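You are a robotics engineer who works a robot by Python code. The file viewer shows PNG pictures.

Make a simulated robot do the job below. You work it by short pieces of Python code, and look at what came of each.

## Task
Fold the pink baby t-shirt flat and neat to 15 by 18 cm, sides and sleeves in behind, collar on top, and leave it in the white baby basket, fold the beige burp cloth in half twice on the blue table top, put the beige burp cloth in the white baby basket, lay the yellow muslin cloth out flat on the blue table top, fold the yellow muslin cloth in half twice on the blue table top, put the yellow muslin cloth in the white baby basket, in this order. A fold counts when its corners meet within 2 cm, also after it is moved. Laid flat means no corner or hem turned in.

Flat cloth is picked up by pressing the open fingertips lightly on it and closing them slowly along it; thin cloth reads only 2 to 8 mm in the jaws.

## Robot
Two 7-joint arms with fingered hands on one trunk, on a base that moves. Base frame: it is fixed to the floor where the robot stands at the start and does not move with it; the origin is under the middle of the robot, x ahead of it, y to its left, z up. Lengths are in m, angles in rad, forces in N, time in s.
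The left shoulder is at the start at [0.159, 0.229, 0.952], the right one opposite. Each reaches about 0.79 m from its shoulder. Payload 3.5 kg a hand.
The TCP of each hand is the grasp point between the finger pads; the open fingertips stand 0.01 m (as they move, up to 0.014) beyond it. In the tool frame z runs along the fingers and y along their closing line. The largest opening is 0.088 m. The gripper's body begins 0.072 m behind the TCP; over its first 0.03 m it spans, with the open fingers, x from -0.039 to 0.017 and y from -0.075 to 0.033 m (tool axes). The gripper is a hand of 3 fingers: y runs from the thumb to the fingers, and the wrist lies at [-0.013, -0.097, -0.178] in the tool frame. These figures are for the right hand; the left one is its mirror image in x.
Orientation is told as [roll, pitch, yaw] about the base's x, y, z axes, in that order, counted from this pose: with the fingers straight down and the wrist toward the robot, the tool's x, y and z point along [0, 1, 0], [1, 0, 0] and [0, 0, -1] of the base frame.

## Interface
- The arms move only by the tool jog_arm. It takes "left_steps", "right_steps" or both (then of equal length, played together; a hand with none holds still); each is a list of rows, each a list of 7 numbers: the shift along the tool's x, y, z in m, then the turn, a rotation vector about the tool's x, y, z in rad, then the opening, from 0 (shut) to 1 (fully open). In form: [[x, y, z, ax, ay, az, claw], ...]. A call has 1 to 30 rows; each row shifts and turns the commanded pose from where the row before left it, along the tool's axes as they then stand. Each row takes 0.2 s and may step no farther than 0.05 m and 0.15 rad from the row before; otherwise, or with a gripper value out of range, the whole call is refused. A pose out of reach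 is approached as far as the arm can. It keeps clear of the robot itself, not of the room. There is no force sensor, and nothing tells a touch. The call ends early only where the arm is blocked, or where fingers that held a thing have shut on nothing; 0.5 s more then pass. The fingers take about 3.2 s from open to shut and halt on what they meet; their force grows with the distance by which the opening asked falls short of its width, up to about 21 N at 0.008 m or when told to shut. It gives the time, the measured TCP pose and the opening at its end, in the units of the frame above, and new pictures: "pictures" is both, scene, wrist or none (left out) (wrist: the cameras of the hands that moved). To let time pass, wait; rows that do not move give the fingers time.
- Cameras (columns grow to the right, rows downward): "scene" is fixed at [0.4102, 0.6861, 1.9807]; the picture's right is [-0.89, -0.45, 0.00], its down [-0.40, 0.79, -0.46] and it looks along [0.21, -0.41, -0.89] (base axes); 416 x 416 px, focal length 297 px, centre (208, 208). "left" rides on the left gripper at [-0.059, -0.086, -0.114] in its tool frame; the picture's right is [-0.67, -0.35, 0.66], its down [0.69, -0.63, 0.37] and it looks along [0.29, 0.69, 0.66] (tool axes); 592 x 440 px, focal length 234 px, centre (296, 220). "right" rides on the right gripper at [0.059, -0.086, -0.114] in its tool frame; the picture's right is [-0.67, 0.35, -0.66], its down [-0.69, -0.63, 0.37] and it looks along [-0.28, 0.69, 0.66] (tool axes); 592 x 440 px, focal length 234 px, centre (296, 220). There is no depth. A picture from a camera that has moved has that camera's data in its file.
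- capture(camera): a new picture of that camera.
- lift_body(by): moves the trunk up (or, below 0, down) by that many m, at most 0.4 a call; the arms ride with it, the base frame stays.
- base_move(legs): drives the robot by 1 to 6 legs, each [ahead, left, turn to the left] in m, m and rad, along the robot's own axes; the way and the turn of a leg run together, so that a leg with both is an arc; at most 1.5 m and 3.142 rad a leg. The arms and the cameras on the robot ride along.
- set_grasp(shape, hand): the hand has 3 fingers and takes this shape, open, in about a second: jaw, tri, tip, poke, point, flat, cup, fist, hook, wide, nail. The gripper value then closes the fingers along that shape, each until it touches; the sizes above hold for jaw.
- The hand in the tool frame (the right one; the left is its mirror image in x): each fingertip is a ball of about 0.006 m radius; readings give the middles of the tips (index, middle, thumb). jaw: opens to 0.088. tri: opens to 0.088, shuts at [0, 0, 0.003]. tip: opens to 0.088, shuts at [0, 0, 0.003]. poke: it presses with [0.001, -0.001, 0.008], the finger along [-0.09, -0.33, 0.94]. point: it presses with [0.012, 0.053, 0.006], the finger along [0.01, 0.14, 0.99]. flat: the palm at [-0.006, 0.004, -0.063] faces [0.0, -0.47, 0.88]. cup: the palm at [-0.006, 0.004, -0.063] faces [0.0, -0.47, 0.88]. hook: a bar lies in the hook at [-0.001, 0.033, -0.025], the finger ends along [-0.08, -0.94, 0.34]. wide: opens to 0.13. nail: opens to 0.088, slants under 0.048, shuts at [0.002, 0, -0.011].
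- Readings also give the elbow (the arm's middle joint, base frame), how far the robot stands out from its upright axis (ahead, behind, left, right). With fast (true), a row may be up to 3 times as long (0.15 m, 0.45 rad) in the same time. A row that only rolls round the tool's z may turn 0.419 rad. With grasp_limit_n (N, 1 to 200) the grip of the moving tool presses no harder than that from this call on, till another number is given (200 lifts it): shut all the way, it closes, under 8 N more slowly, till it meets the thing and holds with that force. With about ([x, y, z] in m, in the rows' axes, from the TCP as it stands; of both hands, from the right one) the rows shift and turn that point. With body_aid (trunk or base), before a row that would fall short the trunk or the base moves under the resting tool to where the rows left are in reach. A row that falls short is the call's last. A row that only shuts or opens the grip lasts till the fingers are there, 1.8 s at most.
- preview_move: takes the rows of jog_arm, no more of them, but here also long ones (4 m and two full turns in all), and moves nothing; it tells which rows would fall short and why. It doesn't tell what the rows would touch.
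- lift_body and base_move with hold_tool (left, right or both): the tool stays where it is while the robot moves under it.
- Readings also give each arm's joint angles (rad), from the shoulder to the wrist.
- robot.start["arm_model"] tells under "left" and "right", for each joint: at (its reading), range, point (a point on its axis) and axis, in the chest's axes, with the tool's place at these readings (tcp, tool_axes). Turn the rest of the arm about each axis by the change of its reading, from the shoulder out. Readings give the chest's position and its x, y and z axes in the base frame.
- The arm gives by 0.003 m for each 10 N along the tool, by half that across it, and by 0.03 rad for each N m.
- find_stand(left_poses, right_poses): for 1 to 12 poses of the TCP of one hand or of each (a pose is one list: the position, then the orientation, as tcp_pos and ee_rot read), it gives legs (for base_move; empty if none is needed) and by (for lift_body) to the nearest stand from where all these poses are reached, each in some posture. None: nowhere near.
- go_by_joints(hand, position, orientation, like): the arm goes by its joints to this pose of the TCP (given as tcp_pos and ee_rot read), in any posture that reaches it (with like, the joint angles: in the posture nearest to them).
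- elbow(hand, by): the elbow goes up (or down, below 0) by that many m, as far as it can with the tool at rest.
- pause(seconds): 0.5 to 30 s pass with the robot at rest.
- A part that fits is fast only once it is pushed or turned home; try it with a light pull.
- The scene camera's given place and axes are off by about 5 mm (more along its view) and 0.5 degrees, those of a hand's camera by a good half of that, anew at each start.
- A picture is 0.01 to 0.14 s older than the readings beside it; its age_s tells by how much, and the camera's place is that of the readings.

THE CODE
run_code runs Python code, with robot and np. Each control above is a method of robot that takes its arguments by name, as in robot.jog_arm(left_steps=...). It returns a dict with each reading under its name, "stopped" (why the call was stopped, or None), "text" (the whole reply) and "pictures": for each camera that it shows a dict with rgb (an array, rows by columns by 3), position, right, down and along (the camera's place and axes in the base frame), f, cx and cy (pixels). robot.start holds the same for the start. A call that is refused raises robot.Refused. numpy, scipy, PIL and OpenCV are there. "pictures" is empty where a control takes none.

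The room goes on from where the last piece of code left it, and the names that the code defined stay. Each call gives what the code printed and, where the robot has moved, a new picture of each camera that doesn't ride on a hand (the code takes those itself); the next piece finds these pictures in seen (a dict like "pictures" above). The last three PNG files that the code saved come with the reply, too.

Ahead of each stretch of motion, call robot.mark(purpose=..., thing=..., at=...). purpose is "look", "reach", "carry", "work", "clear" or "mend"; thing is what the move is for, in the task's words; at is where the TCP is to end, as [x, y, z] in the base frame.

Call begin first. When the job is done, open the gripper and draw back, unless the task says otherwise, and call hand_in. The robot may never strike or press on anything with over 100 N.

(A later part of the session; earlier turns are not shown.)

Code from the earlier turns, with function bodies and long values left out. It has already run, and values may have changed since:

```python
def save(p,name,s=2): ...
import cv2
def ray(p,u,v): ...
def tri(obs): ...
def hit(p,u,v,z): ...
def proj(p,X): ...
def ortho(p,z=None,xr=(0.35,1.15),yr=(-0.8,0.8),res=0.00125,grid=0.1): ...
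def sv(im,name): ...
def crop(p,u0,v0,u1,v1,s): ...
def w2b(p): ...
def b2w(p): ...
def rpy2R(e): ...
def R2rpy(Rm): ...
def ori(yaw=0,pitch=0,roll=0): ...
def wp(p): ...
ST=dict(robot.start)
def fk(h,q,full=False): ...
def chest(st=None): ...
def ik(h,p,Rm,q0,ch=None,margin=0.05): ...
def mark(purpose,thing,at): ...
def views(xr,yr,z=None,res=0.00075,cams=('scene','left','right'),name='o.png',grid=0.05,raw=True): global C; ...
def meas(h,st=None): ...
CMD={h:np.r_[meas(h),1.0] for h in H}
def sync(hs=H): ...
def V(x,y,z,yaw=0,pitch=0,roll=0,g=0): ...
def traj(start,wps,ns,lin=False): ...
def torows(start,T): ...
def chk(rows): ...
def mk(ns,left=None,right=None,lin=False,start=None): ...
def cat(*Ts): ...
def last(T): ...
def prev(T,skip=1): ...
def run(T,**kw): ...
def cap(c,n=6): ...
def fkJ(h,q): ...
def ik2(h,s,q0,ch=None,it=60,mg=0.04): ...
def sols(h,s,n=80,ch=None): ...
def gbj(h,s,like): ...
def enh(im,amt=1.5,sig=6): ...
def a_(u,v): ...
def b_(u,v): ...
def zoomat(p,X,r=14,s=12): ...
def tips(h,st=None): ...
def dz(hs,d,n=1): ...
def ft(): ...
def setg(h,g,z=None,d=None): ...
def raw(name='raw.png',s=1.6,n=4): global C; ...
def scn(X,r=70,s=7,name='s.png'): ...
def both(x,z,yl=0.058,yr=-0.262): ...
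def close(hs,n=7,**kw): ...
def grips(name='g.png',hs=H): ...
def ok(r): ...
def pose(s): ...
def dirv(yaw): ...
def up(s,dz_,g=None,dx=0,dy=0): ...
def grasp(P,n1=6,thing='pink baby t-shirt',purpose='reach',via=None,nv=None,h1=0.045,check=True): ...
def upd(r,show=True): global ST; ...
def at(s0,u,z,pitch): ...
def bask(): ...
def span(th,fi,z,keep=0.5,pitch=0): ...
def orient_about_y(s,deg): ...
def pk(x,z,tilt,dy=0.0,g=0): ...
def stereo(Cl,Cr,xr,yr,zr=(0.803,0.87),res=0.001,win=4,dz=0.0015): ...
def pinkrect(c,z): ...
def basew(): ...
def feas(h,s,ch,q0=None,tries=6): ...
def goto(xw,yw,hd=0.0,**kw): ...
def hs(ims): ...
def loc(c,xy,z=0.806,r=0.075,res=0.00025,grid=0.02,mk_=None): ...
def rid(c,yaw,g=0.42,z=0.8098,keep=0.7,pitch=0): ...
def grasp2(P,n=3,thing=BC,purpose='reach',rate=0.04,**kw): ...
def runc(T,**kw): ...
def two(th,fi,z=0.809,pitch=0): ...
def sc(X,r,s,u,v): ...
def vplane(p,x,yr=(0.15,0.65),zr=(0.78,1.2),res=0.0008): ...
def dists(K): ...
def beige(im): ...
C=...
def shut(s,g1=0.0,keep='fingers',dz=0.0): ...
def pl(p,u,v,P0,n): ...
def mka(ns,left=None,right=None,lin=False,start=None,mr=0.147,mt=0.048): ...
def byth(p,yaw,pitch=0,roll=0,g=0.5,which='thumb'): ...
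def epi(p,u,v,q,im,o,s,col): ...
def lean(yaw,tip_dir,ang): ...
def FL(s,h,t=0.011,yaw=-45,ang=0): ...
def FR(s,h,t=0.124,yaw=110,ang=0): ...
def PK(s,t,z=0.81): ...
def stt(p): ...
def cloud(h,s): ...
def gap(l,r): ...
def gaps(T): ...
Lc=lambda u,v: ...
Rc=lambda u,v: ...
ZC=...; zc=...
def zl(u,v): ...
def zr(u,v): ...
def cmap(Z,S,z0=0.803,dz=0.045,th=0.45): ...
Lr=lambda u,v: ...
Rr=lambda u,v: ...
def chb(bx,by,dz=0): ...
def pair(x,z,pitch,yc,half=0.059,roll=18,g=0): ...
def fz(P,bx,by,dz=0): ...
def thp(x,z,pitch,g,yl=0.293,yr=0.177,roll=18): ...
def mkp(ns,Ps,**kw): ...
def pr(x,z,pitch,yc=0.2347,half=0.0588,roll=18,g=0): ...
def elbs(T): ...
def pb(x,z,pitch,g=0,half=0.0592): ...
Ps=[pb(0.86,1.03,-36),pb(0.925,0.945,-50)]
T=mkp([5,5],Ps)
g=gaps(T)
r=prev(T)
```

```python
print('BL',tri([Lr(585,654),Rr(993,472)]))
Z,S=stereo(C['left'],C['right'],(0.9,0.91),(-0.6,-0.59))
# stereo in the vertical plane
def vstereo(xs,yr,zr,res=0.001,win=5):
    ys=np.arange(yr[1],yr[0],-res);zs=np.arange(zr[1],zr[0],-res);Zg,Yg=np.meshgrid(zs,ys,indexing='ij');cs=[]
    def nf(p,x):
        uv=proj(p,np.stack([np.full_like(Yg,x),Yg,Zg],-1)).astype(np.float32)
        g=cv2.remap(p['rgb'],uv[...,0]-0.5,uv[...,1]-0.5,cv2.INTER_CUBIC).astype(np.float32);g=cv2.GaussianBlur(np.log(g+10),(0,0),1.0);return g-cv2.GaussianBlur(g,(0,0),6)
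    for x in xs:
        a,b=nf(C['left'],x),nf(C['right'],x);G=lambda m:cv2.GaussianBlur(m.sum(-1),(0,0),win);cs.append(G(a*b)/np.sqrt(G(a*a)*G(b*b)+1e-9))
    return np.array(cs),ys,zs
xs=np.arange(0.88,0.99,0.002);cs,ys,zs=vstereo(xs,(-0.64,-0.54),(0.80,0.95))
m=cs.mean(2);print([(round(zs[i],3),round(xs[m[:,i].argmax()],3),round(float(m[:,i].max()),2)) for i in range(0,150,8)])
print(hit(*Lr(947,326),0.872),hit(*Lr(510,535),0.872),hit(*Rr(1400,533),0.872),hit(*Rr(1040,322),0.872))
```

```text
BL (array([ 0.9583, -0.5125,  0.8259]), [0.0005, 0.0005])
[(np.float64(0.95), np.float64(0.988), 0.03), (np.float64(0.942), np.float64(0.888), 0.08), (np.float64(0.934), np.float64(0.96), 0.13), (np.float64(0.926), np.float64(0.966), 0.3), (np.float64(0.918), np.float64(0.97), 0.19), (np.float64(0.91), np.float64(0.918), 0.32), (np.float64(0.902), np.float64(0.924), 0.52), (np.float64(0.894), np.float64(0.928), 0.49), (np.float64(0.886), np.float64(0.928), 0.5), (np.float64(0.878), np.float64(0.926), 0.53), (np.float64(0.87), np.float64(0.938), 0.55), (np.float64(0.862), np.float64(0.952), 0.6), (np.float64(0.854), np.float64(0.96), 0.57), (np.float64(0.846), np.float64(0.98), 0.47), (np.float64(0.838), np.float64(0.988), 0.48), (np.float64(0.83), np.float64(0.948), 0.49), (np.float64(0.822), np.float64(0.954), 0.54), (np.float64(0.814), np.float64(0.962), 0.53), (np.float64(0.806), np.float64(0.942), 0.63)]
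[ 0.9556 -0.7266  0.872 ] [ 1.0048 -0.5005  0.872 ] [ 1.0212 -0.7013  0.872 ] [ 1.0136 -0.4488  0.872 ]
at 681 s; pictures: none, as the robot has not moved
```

```python
Ps=[pb(0.912,0.922,-49),pb(0.884,0.885,-42),pb(0.857,0.852,-33),pb(0.840,0.826,-26)]
T=mkp([3,4,4,4],Ps);g=gaps(T);r=prev(T);elbs(T)
def rimgap(T):
    m=[]
    for h in T:
        for s in T[h]:
            c=cloud(h,s)
            for yy in (-0.45,-0.74): m.append((np.hypot(c[:,1]-yy,np.maximum(c[:,2]-0.872,0))-c[:,3]).min())
    print('rim gap %.3f'%min(m));return min(m)
if ok(r) and g>0.015 and rimgap(T)>0.012:
    mark('carry','beige burp cloth',Ps[-1]['right'][:3]);runc(T);ft();raw(n=3)
```

```text
min gap 0.041 at row 0
left n 15 max step (np.float64(0.012), np.float64(0.041))
right n 15 max step (np.float64(0.012), np.float64(0.041))
every row is in reach
left fingertips at the last pose, as now bent (base frame): [[0.904, -0.435, 0.826], [0.905, -0.42, 0.82], [0.894, -0.43, 0.819]]
right fingertips at the last pose, as now bent (base frame): [[0.919, -0.538, 0.828], [0.923, -0.554, 0.823], [0.909, -0.546, 0.821]]
left elbow min z [ 0.543 -0.231  0.99   0.   ] max err 0.0002
right elbow min z [ 0.52  -0.943  0.965  0.   ] max err 0.0003
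rim gap 0.003
at 681 s; pictures: scene
```

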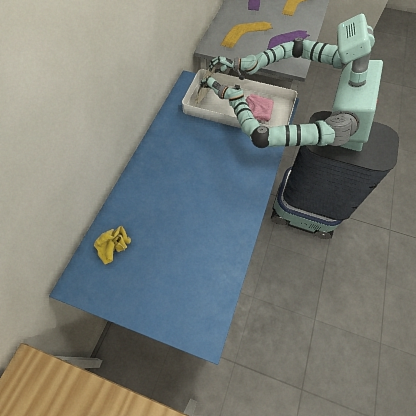

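```python
def pb(x,z,pitch,g=0,half=0.0592,roll=18): return pair(x,z,pitch,-0.595,half,roll,g)
for pts,rl in [((-49,-42,-33,-26),(18,18,18,18)),((-48,-38,-27,-20),(18,17,15,14)),((-48,-39,-29,-23),(18,16,14,13))]:
    Ps=[pb(x,z,p,roll=r_) for (x,z),p,r_ in zip([(0.912,0.922),(0.884,0.885),(0.857,0.852),(0.840,0.826)],pts,rl)]
    T=mkp([3,4,4,4],Ps);g=gaps(T);rimgap(T)
    c=cloud('right',T['right'][-1]);d=np.hypot(c[:,1]+0.74,np.maximum(c[:,2]-0.872,0))-c[:,3];print(d.argmin(),c[d.argmin()].round(3),d.min())
```

```text
min gap 0.041 at row 0
rim gap 0.003
56 [ 0.737 -0.701  0.899  0.045] 0.0028883347765930947
min gap 0.023 at row 14
rim gap 0.017
56 [ 0.745 -0.693  0.913  0.045] 0.017170359779068993
min gap 0.019 at row 14
rim gap 0.016
56 [ 0.74  -0.691  0.908  0.045] 0.015921138359117973
at 681 s; pictures: none, as the robot has not moved
```

```python
Ps=[pb(x,z,p,roll=r_) for (x,z),p,r_ in zip([(0.912,0.922),(0.884,0.885),(0.857,0.852),(0.840,0.826)],(-48,-39,-29,-23),(18,16,14.5,14))]
T=mkp([3,4,4,4],Ps);g=gaps(T);r=prev(T);elbs(T)
if ok(r) and g>0.015 and rimgap(T)>0.011:
    mark('carry','beige burp cloth',Ps[-1]['right'][:3]);runc(T);ft();raw(n=3)
```

```text
min gap 0.023 at row 14
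left n 15 max step (np.float64(0.012), np.float64(0.048))
right n 15 max step (np.float64(0.012), np.float64(0.048))
every row is in reach
left fingertips at the last pose, as now bent (base frame): [[0.904, -0.435, 0.825], [0.904, -0.42, 0.821], [0.893, -0.43, 0.819]]
right fingertips at the last pose, as now bent (base frame): [[0.919, -0.537, 0.827], [0.923, -0.554, 0.823], [0.908, -0.546, 0.822]]
left elbow min z [ 0.549 -0.242  0.998  0.   ] max err 0.0003
right elbow min z [ 0.527 -0.934  0.972  0.   ] max err 0.0002
rim gap 0.014
t=685.0 stopped: None
  left [ 0.8406 -0.5361  0.8266] [-13.9 -23.3  -0.2] w 0.0 elb [ 0.547 -0.233  1.006] q [1.517, 0.805, -1.354, 1.627, 0.616, -1.1, 1.995]
  right [ 0.8402 -0.6547  0.8264] [ 13.9 -22.9   0.2] w 0.0029 elb [ 0.523 -0.947  0.985] q [1.422, 0.808, -1.22, 1.62, 0.62, -1.054, 1.831]
   err left [ 0.6 -0.3  0.6 -0.2 -0.3  0.1]
   err right [ 0.2 -0.5  0.4  0.2  0.1 -0.1]
   left [-0.0054  0.0028  0.0043  0.0098  0.0025  0.0042  0.0016 -0.01    0.0045] tipz [0.8251 0.8217 0.8183]
   right [ 0.0081  0.0064  0.0031 -0.0098  0.0055  0.0031  0.0008 -0.0071  0.0017] tipz [0.8279 0.8236 0.8223]
at 685 s; pictures: scene, raw.png
```

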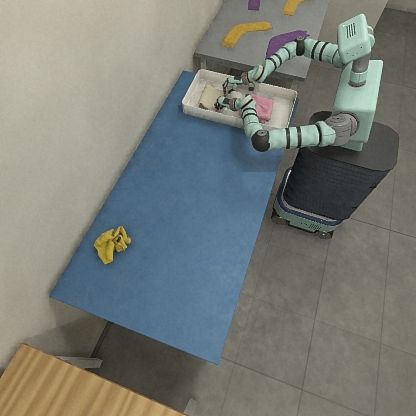

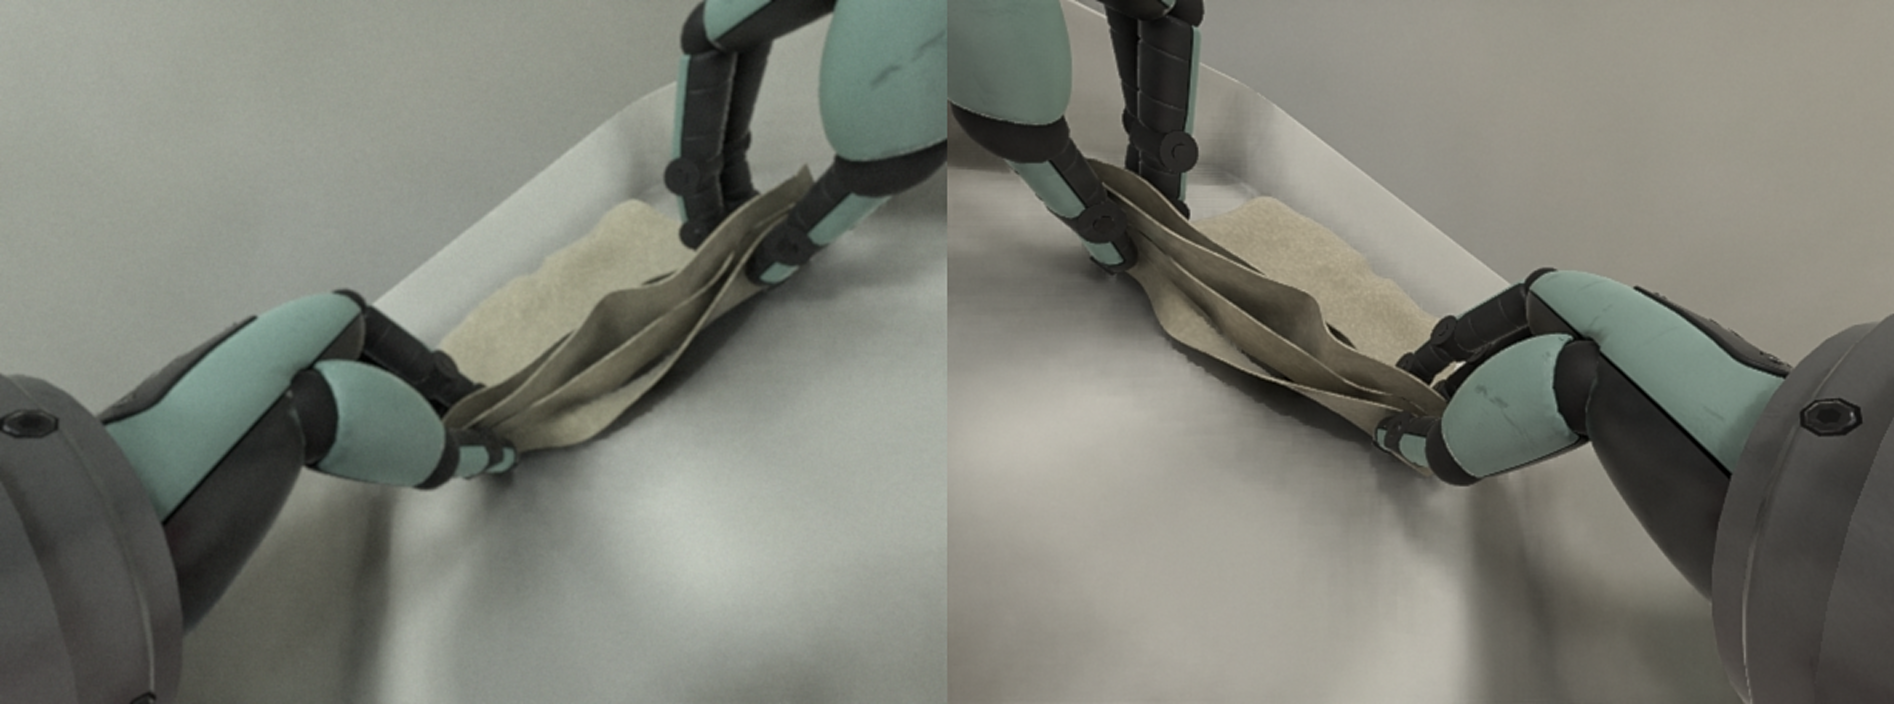

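```python
fl=CMD['left'][:3]+ori(*CMD['left'][3:6])@np.array([0,0.006,0.0025]);fr=CMD['right'][:3]+ori(*CMD['right'][3:6])@np.array([0,0.006,0.0025]);print(fl,fr)
def fp2(dx,z,pitch,g,roll=14): return dict(left=byth([fl[0]+dx,fl[1],z],0,pitch,-roll,g,'fingers'),right=byth([fr[0]+dx,fr[1],z],0,pitch,roll,g,'fingers'))
Ps=[fp2(0,0.826,-15,0.15),fp2(-0.002,0.826,-5,0.38),fp2(-0.008,0.8215,0,0.42),fp2(-0.009,0.8175,1,0.42),fp2(-0.009,0.8175,1,0.42),fp2(-0.006,0.84,0,0.42),fp2(0.0,0.885,-5,0.42,16)]
T=mkp([3,4,2,2,1,2,3],Ps);g=gaps(T);r=prev(T);elbs(T)
if ok(r) and g>0.015 and rimgap(T)>0.011:
    mark('clear','beige burp cloth',Ps[-1]['right'][:3]);runc(T);ft();raw(n=6)
    sv(hs([zc('left',[0.825,-0.67,0.815]),zc('right',[0.825,-0.67,0.815])]),'c.png')
    sv(hs([loc(c,(0.89,-0.595),z=0.812,r=0.14,res=0.0005,grid=0.02) for c in ('scene','left','right')]),'o.png')
```

```text
[ 0.8465 -0.5364  0.8261] [ 0.8465 -0.6536  0.8261]
min gap 0.023 at row 0
left n 17 max step (np.float64(0.018), np.float64(0.057))
right n 17 max step (np.float64(0.018), np.float64(0.057))
every row is in reach
left fingertips at the last pose, as now bent (base frame): [[0.886, -0.438, 0.884], [0.884, -0.423, 0.878], [0.873, -0.433, 0.881]]
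right fingertips at the last pose, as now bent (base frame): [[0.901, -0.54, 0.885], [0.904, -0.557, 0.88], [0.888, -0.548, 0.883]]
left elbow min z [ 0.548 -0.236  1.007  0.   ] max err 0.0002
right elbow min z [ 0.525 -0.944  0.986  0.   ] max err 0.0003
rim gap 0.015
t=688.8 stopped: None
  left [ 0.8228 -0.5366  0.8856] [-15.8  -5.    0.1] w 0.0365 elb [ 0.55  -0.235  1.071] q [1.73, 0.867, -1.351, 1.576, 1.293, -1.147, 1.723]
  right [ 0.8223 -0.6551  0.885 ] [16.1 -5.1 -0.2] w 0.0344 elb [ 0.533 -0.946  1.05 ] q [1.637, 0.871, -1.223, 1.571, 1.295, -1.169, 1.607]
   err left [ 0.9 -0.9  0.3  0.1  0.   0.2]
   err right [ 0.4 -0.8 -0.3 -0.2 -0.1  0.1]
   left [-0.0054  0.0245  0.0027  0.0084  0.0239  0.0036  0.0007 -0.0253  0.0026] tipz [0.8866 0.8819 0.8807]
   right [ 0.0045  0.0247  0.0045 -0.0085  0.0255  0.0039 -0.0005 -0.0252  0.0035] tipz [0.8841 0.8812 0.8793]
at 689 s; pictures: scene, raw.png, c.png, o.png
```

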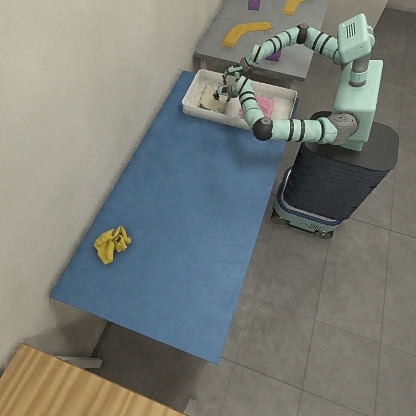

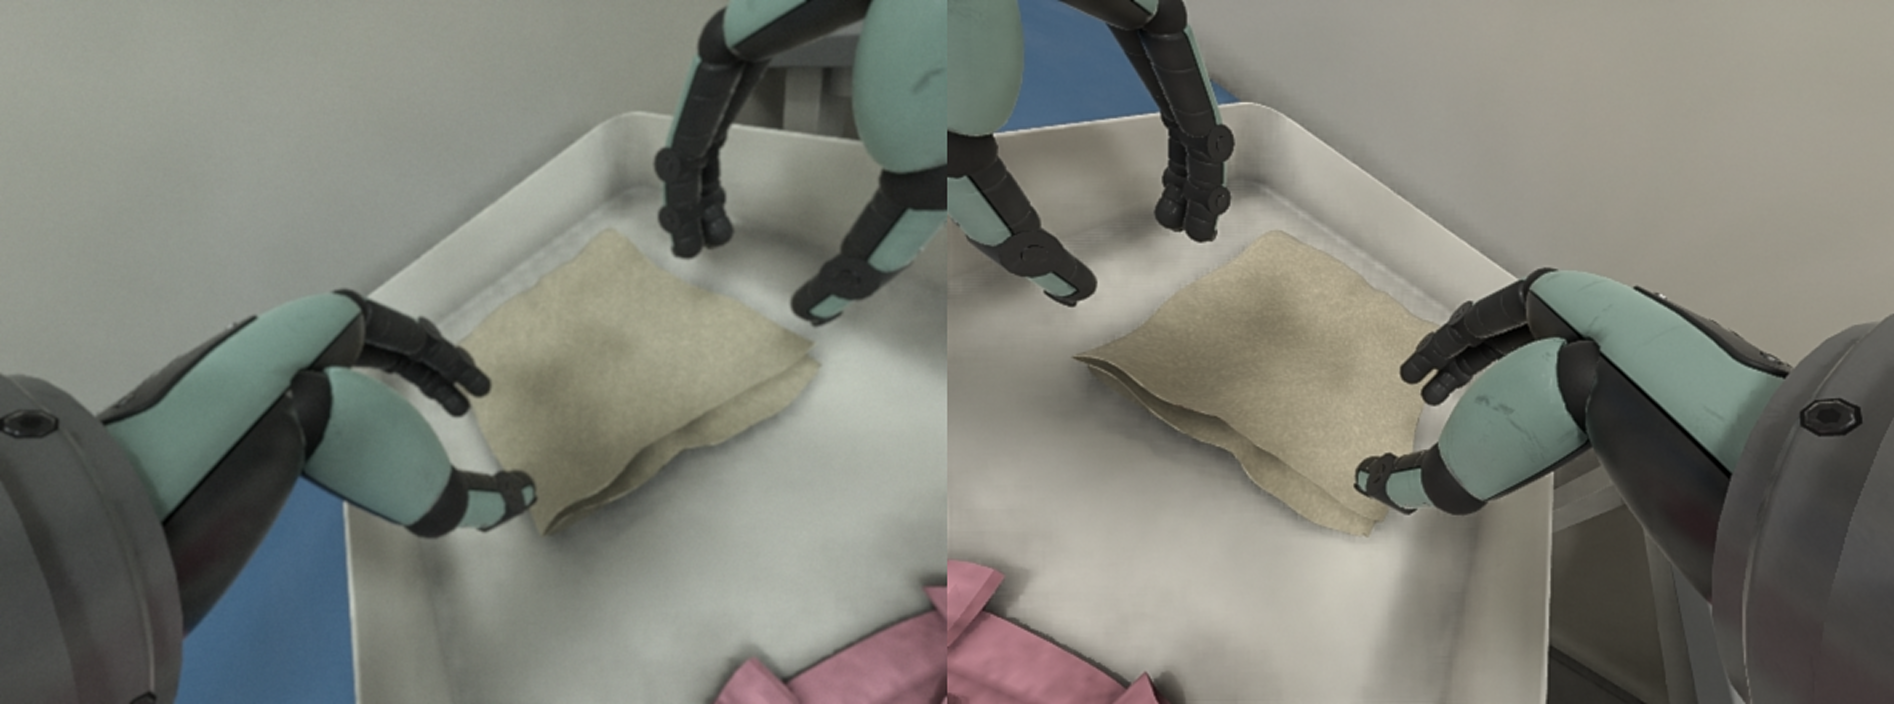

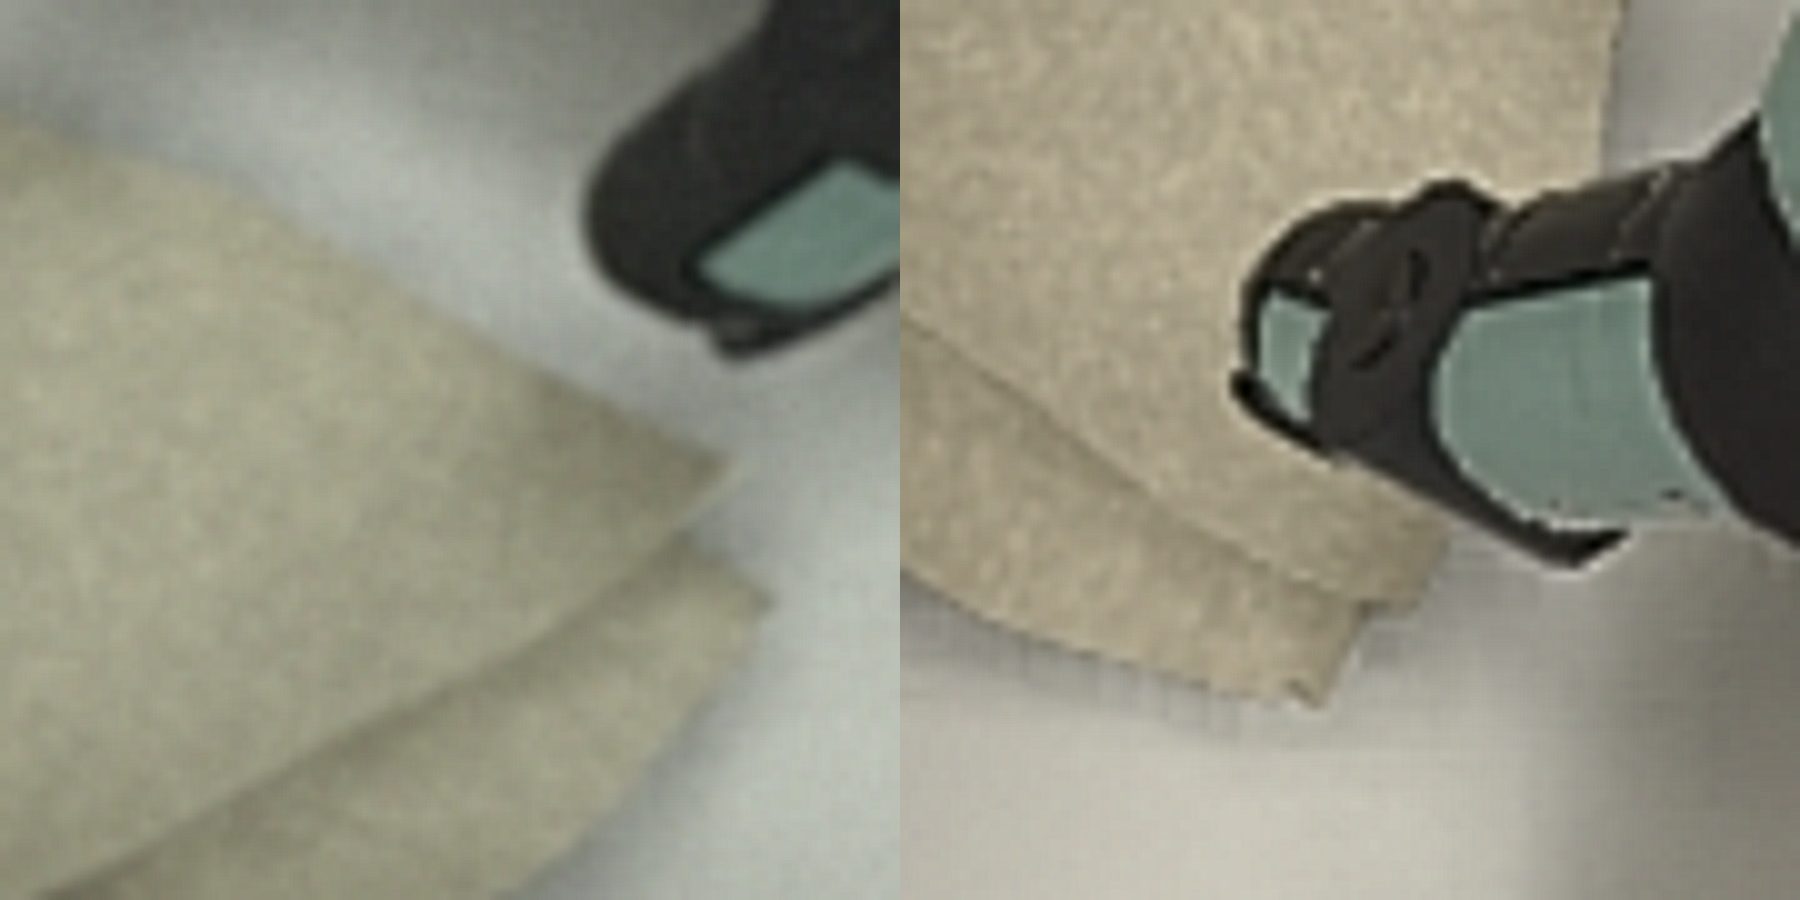

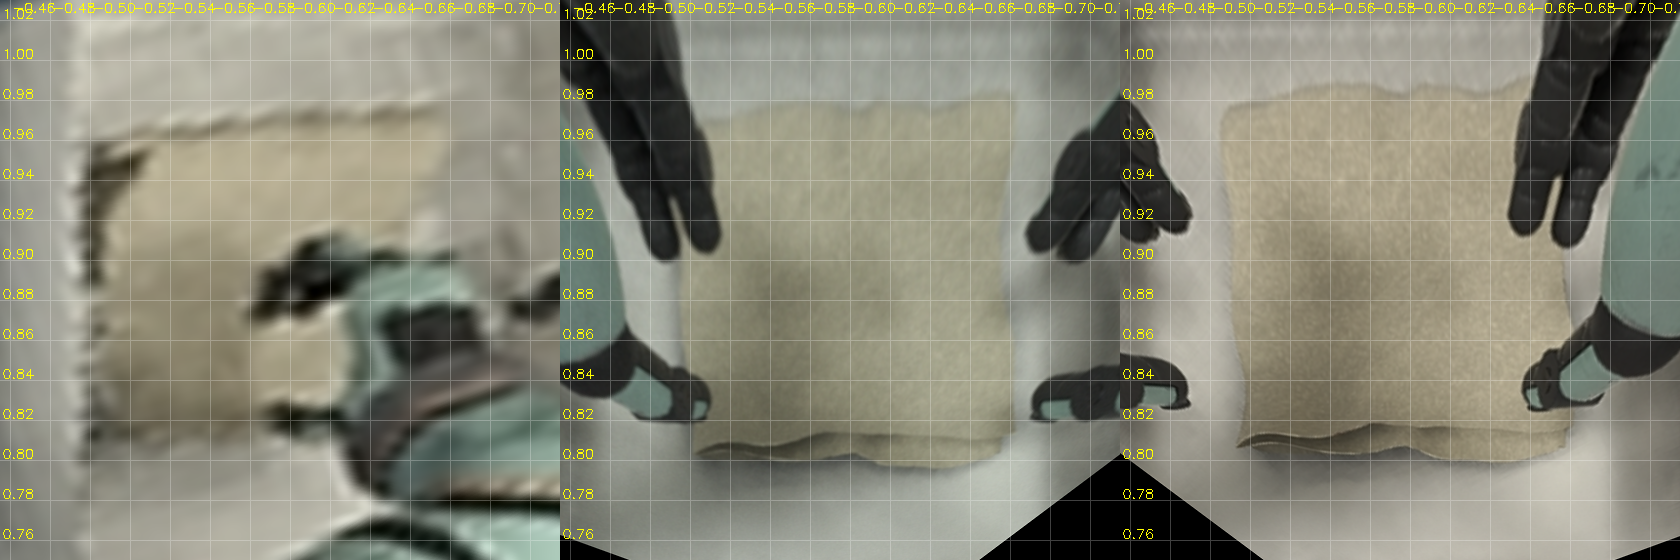

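```python
K={}
K['B'],e1_=tri([zl(738,460),zr(1415,607)]);K['D'],e2_=tri([zl(772,602),zr(1322,708)]);print(e1_,e2_)
K['A?']=hit(*zr(1447,545),0.809);dists(K)
M2,e=tri([Lr(544,535),Rr(1073,357)]);print('M2',M2,e)
C['right']=cap('right',14);C['left']=cap('left',14)
def cc(c,X,r,s,k=2.0):
    u,v=proj(C[c],np.array(X)).astype(int);u0=int(np.clip(u-r,0,592-2*r));v0=int(np.clip(v-r,0,440-2*r));ZC[c]=(u0,v0,s,2*r*s)
    im=crop(C[c],u0,v0,u0+2*r,v0+2*r,s).astype(float);m=im.mean((0,1));return enh(np.clip((im-m)*k+m,0,255).astype(np.uint8),1.2,s*0.9)
sv(hs([cc('left',M2,25,18),cc('right',M2,25,18)]),'d.png')
sv(hs([cc('left',K['B'],25,18),cc('right',K['B'],25,18)]),'c.png')
```

```text
[0.0016, 0.0016] [0.0013, 0.0013]
{'B': array([ 0.8127, -0.6793,  0.8187]), 'D': array([ 0.8081, -0.6789,  0.8051]), 'A?': array([ 0.8254, -0.6827,  0.809 ])}
{'BD': (np.float64(1.43), np.float64(0.47)), 'BA?': (np.float64(1.63), np.float64(1.31)), 'DA?': (np.float64(1.81), np.float64(1.77))}
M2 [ 0.7953 -0.5277  0.8354] [0.0014, 0.0014]
at 689 s; pictures: d.png, c.png
```

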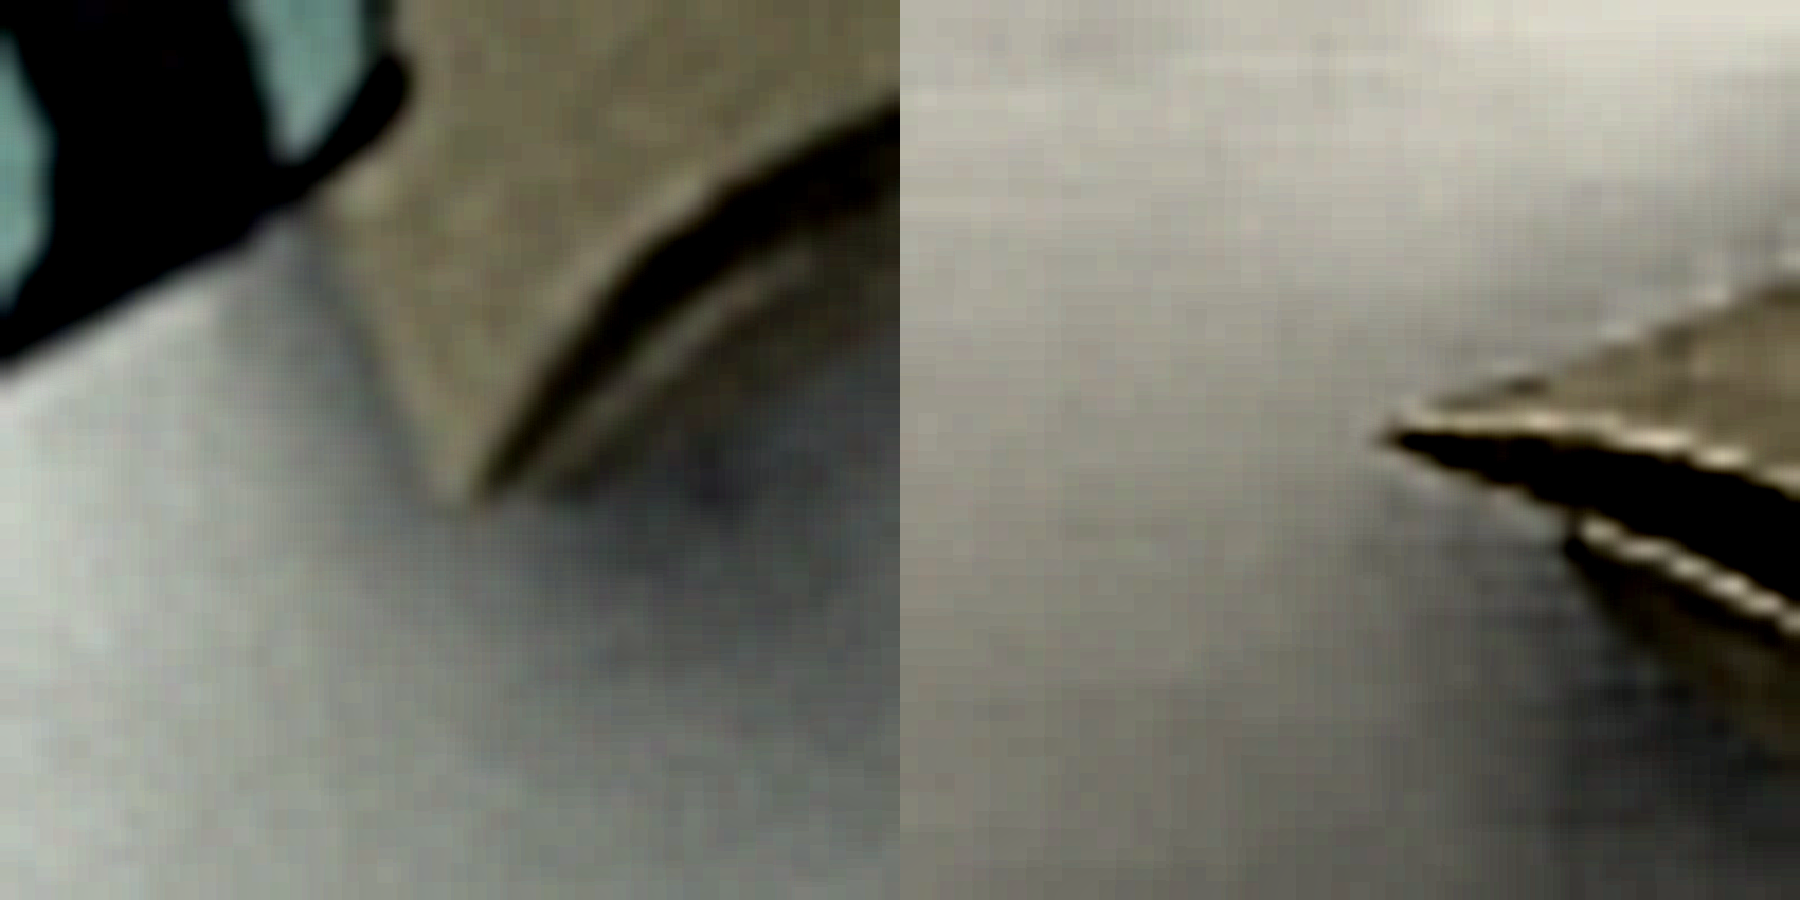

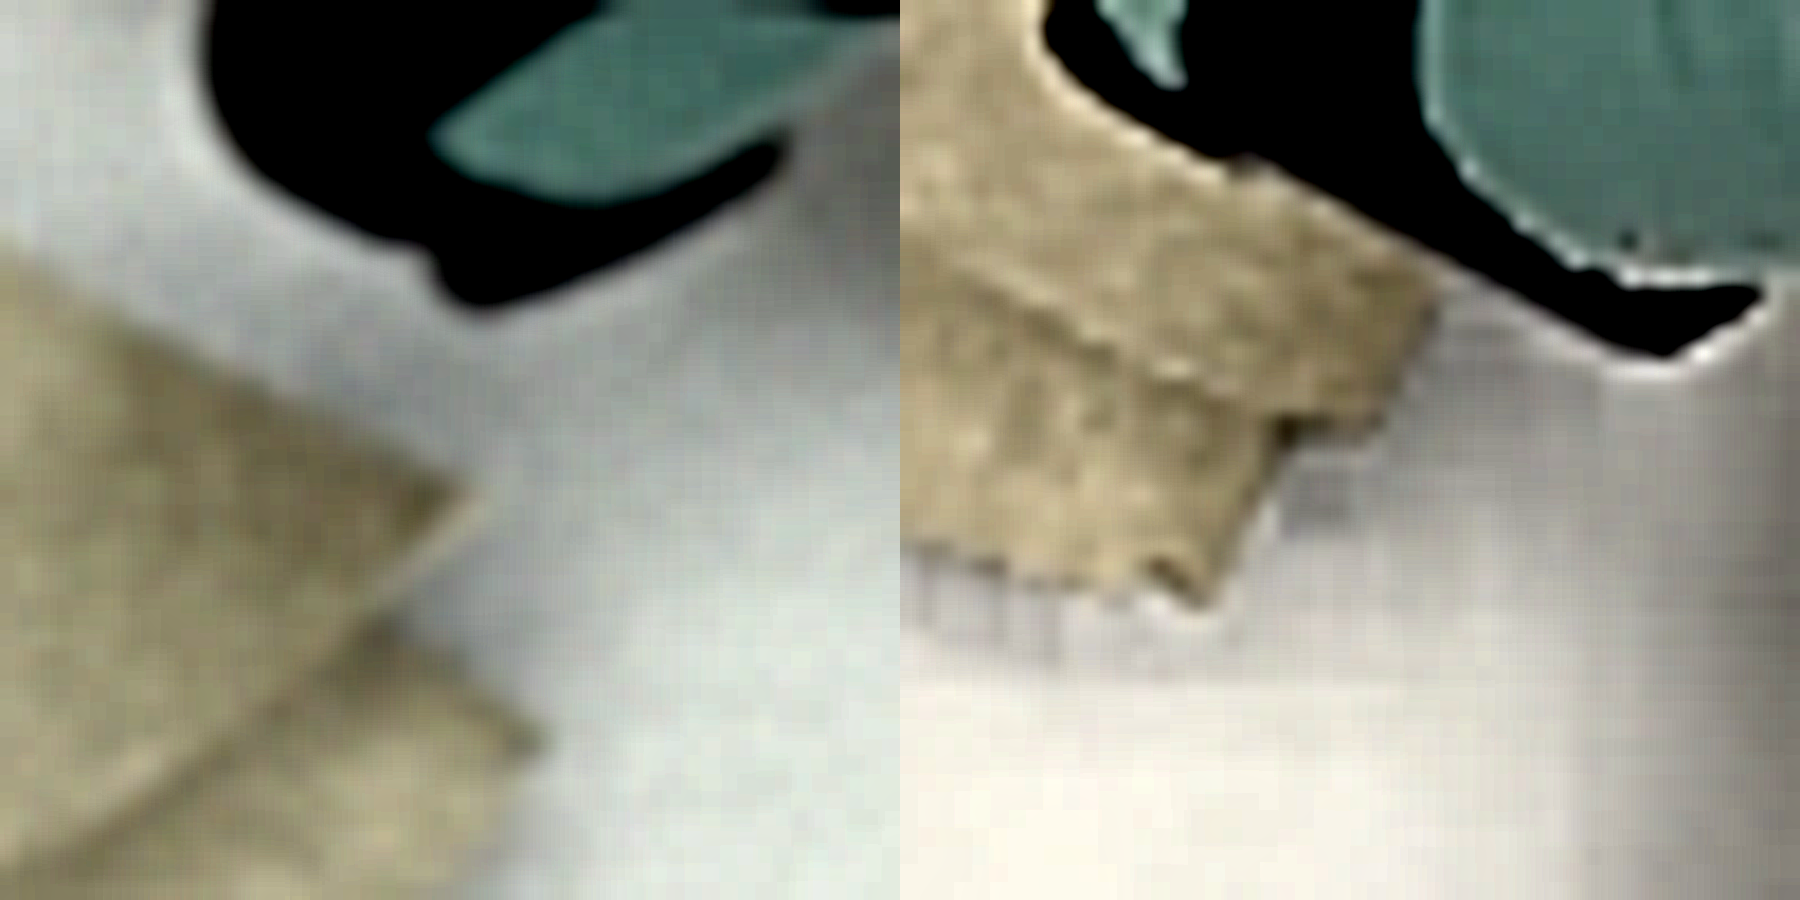

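```python
M1,e=tri([zl(0,0)[:1]+(proj(C['left'],M2).astype(int)[0]-25+545/18,proj(C['left'],M2).astype(int)[1]-25+500/18),(C['right'],proj(C['right'],M2).astype(int)[0]-25+670/18,proj(C['right'],M2).astype(int)[1]-25+535/18)]);print(M1,e,np.linalg.norm(M1-M2))
b=basew();yc=b[1]
Ps=[pair(0.835,0.94,-6,-0.59,0.075,12,0.45),pair(0.87,0.975,-8,yc,0.14,4,0.5)]
T=mkp([3,3],Ps);g=gaps(T);r=prev(T);elbs(T)
if ok(r) and rimgap(T)>0.011:
    mark('clear','beige burp cloth',Ps[-1]['right'][:3]);runc(T)
    mark('reach','yellow muslin cloth',[0.88,0.2,0.975]);goto(0.165,0.34);raw(n=6)
    sv(hs([cc('left',[1.02,0.35,0.82],75,6,1.2),cc('right',[1.02,0.35,0.82],75,6,1.2)]),'c.png');scn([1.02,0.35,0.82],r=30,s=14)
```

```text
[ 0.7999 -0.5273  0.8227] [0.0023, 0.0023] 0.013505942935661439
min gap 0.034 at row 0
left n 6 max step (np.float64(0.04), np.float64(0.062))
right n 6 max step (np.float64(0.032), np.float64(0.062))
every row is in reach
left fingertips at the last pose, as now bent (base frame): [[0.942, -0.333, 0.976], [0.94, -0.319, 0.975], [0.893, -0.334, 0.97]]
right fingertips at the last pose, as now bent (base frame): [[0.976, -0.6, 0.975], [0.978, -0.613, 0.974], [0.928, -0.612, 0.968]]
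left elbow min z [ 0.552 -0.236  1.075  0.   ] max err 0.0002
right elbow min z [ 0.535 -0.942  1.054  0.   ] max err 0.0003
rim gap 0.070
t=690.4 stopped: None
  left [ 0.8703 -0.44    0.9754] [-4.2 -8.1 -0.1] w 0.0435 elb [ 0.536 -0.216  1.12 ] q [1.876, 0.983, -1.337, 1.41, 1.513, -1.274, 1.374]
  right [ 0.8707 -0.7204  0.9746] [ 4.1 -7.9 -0.1] w 0.042 elb [ 0.534 -0.937  1.1  ] q [1.812, 0.894, -1.201, 1.344, 1.484, -1.344, 1.326]
   err left [ 0.3 -0.2  0.4 -0.1 -0.1 -0.2]
   err right [ 0.7 -0.6 -0.4 -0.1  0.1  0.1]
t=695.6 stopped: None
  left [0.8722 0.5102 0.9749] [-4.  -8.1  1.3] w 0.0435 elb [0.533 0.725 1.12 ] q [1.878, 0.981, -1.339, 1.408, 1.513, -1.276, 1.375]
  right [0.8794 0.2302 0.9747] [ 4.1 -7.9  1.4] w 0.042 elb [0.548 0.005 1.1  ] q [1.812, 0.894, -1.201, 1.346, 1.482, -1.344, 1.33]
base [0.1563 0.3547 0.112 ]
at 696 s; pictures: scene, raw.png, c.png, s.png
```

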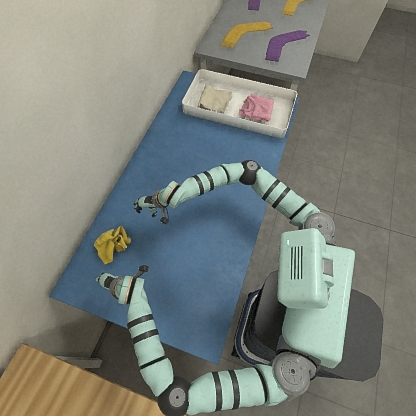

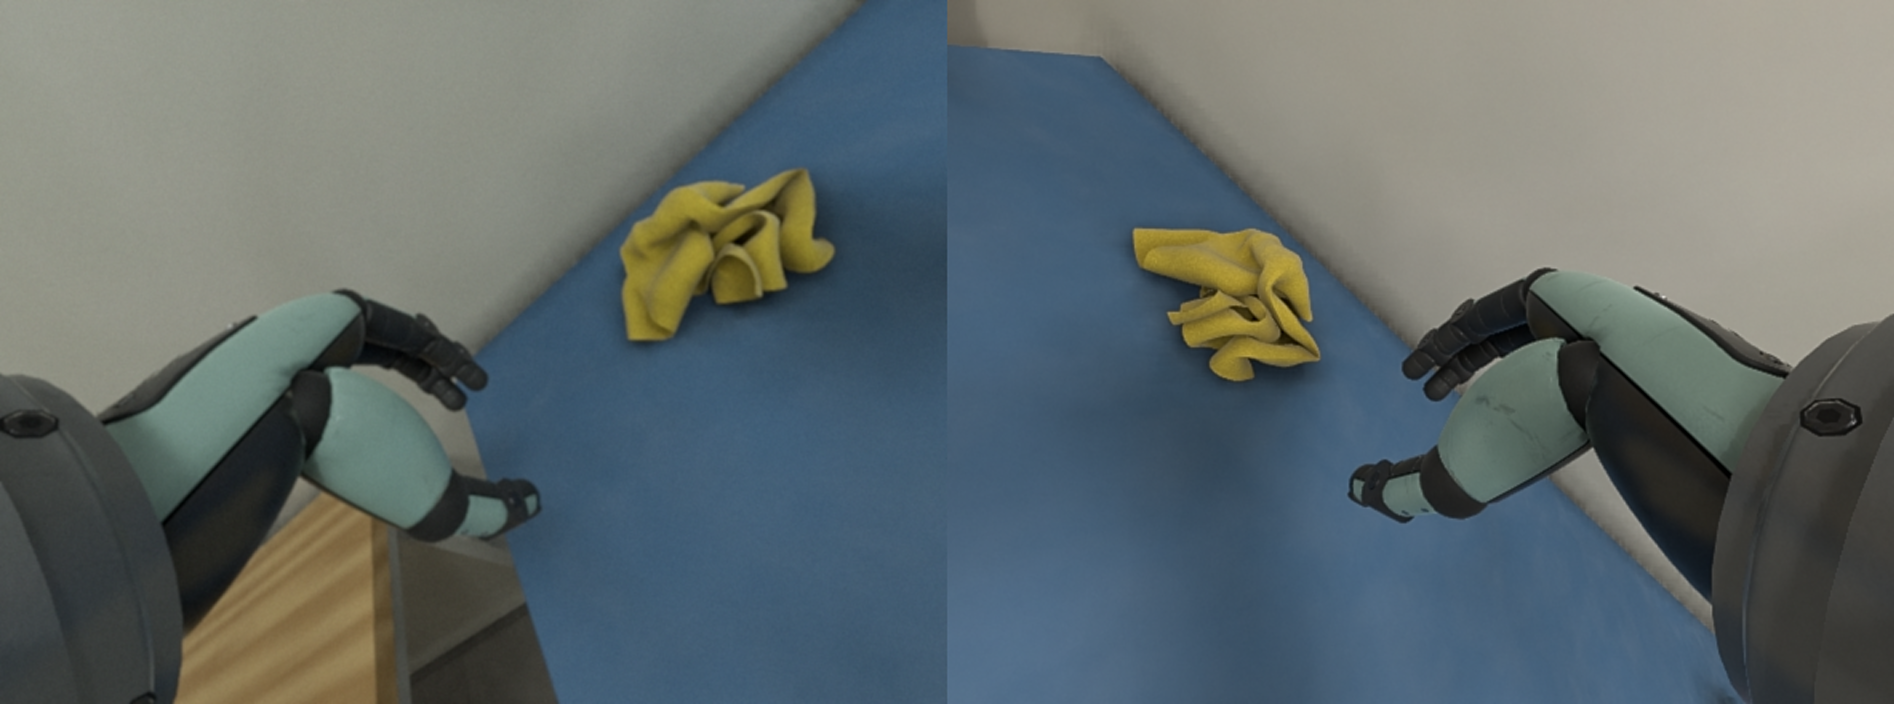

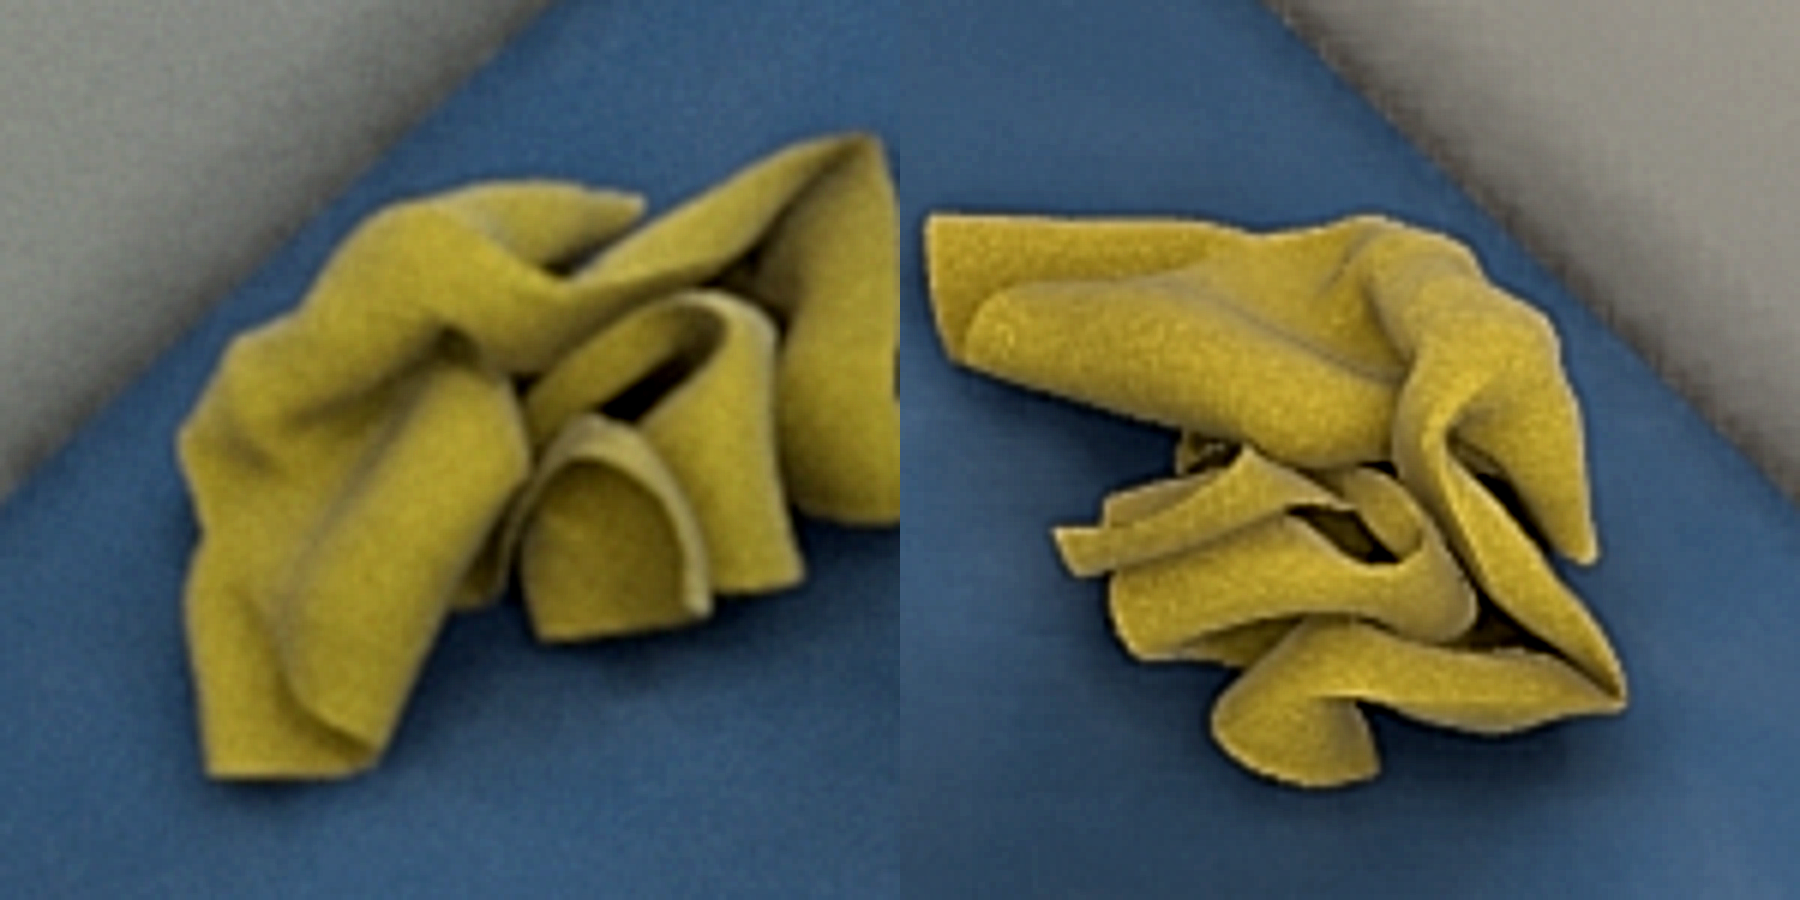

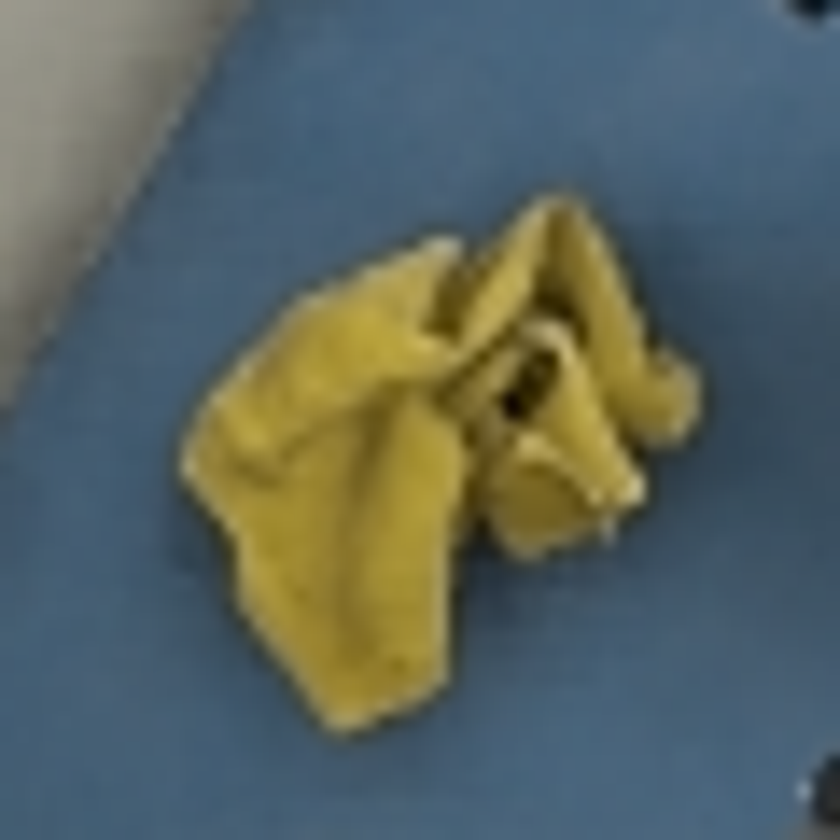

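```python
C['left']=cap('left',16);C['right']=cap('right',16);C['scene']=cap('scene',10)
def virt(p,X,half=0.11,n=900,upv=(0,0,1.)):
    X=np.array(X,float);a=X-p['position'];D=np.linalg.norm(a);a/=D;r=np.cross(a,upv);r/=np.linalg.norm(r);d=np.cross(a,r)
    f=n/2/half*D;u,v=np.meshgrid(np.arange(n)+0.5,np.arange(n)+0.5)
    Pp=p['position']+a+r*((u-n/2)/f)[...,None]+d*((v-n/2)/f)[...,None];uv=proj(p,Pp).astype(np.float32)
    im=cv2.remap(p['rgb'],uv[...,0]-0.5,uv[...,1]-0.5,cv2.INTER_CUBIC);im[((Pp-p['position'])@p['along'])<0.05]=0
    return dict(rgb=im,position=p['position'],right=r,down=d,along=a,f=f,cx=n/2,cy=n/2)
def vv(X,half=0.11,n=900,name='v.png',cams=('left','right'),k=1.0):
    global VC,VN
    VN=n;VC=[virt(C[c],X,half,n) for c in cams];ims=[]
    for p in VC:
        im=p['rgb'].astype(float);im=255*(im/255)**0.8;ims.append(enh(np.clip(im*k,0,255).astype(np.uint8),1.0,8))
    sv(hs(ims),name)
def vo(u,v): i=int(u//VN);return (VC[i],u-i*VN,v)
def vt(*uv):
    x,e=tri([vo(uv[i],uv[i+1]) for i in range(0,len(uv),2)]);print(x.round(4),e);return x
vv([1.0,0.35,0.83])
```

```text
at 696 s; pictures: v.png
```

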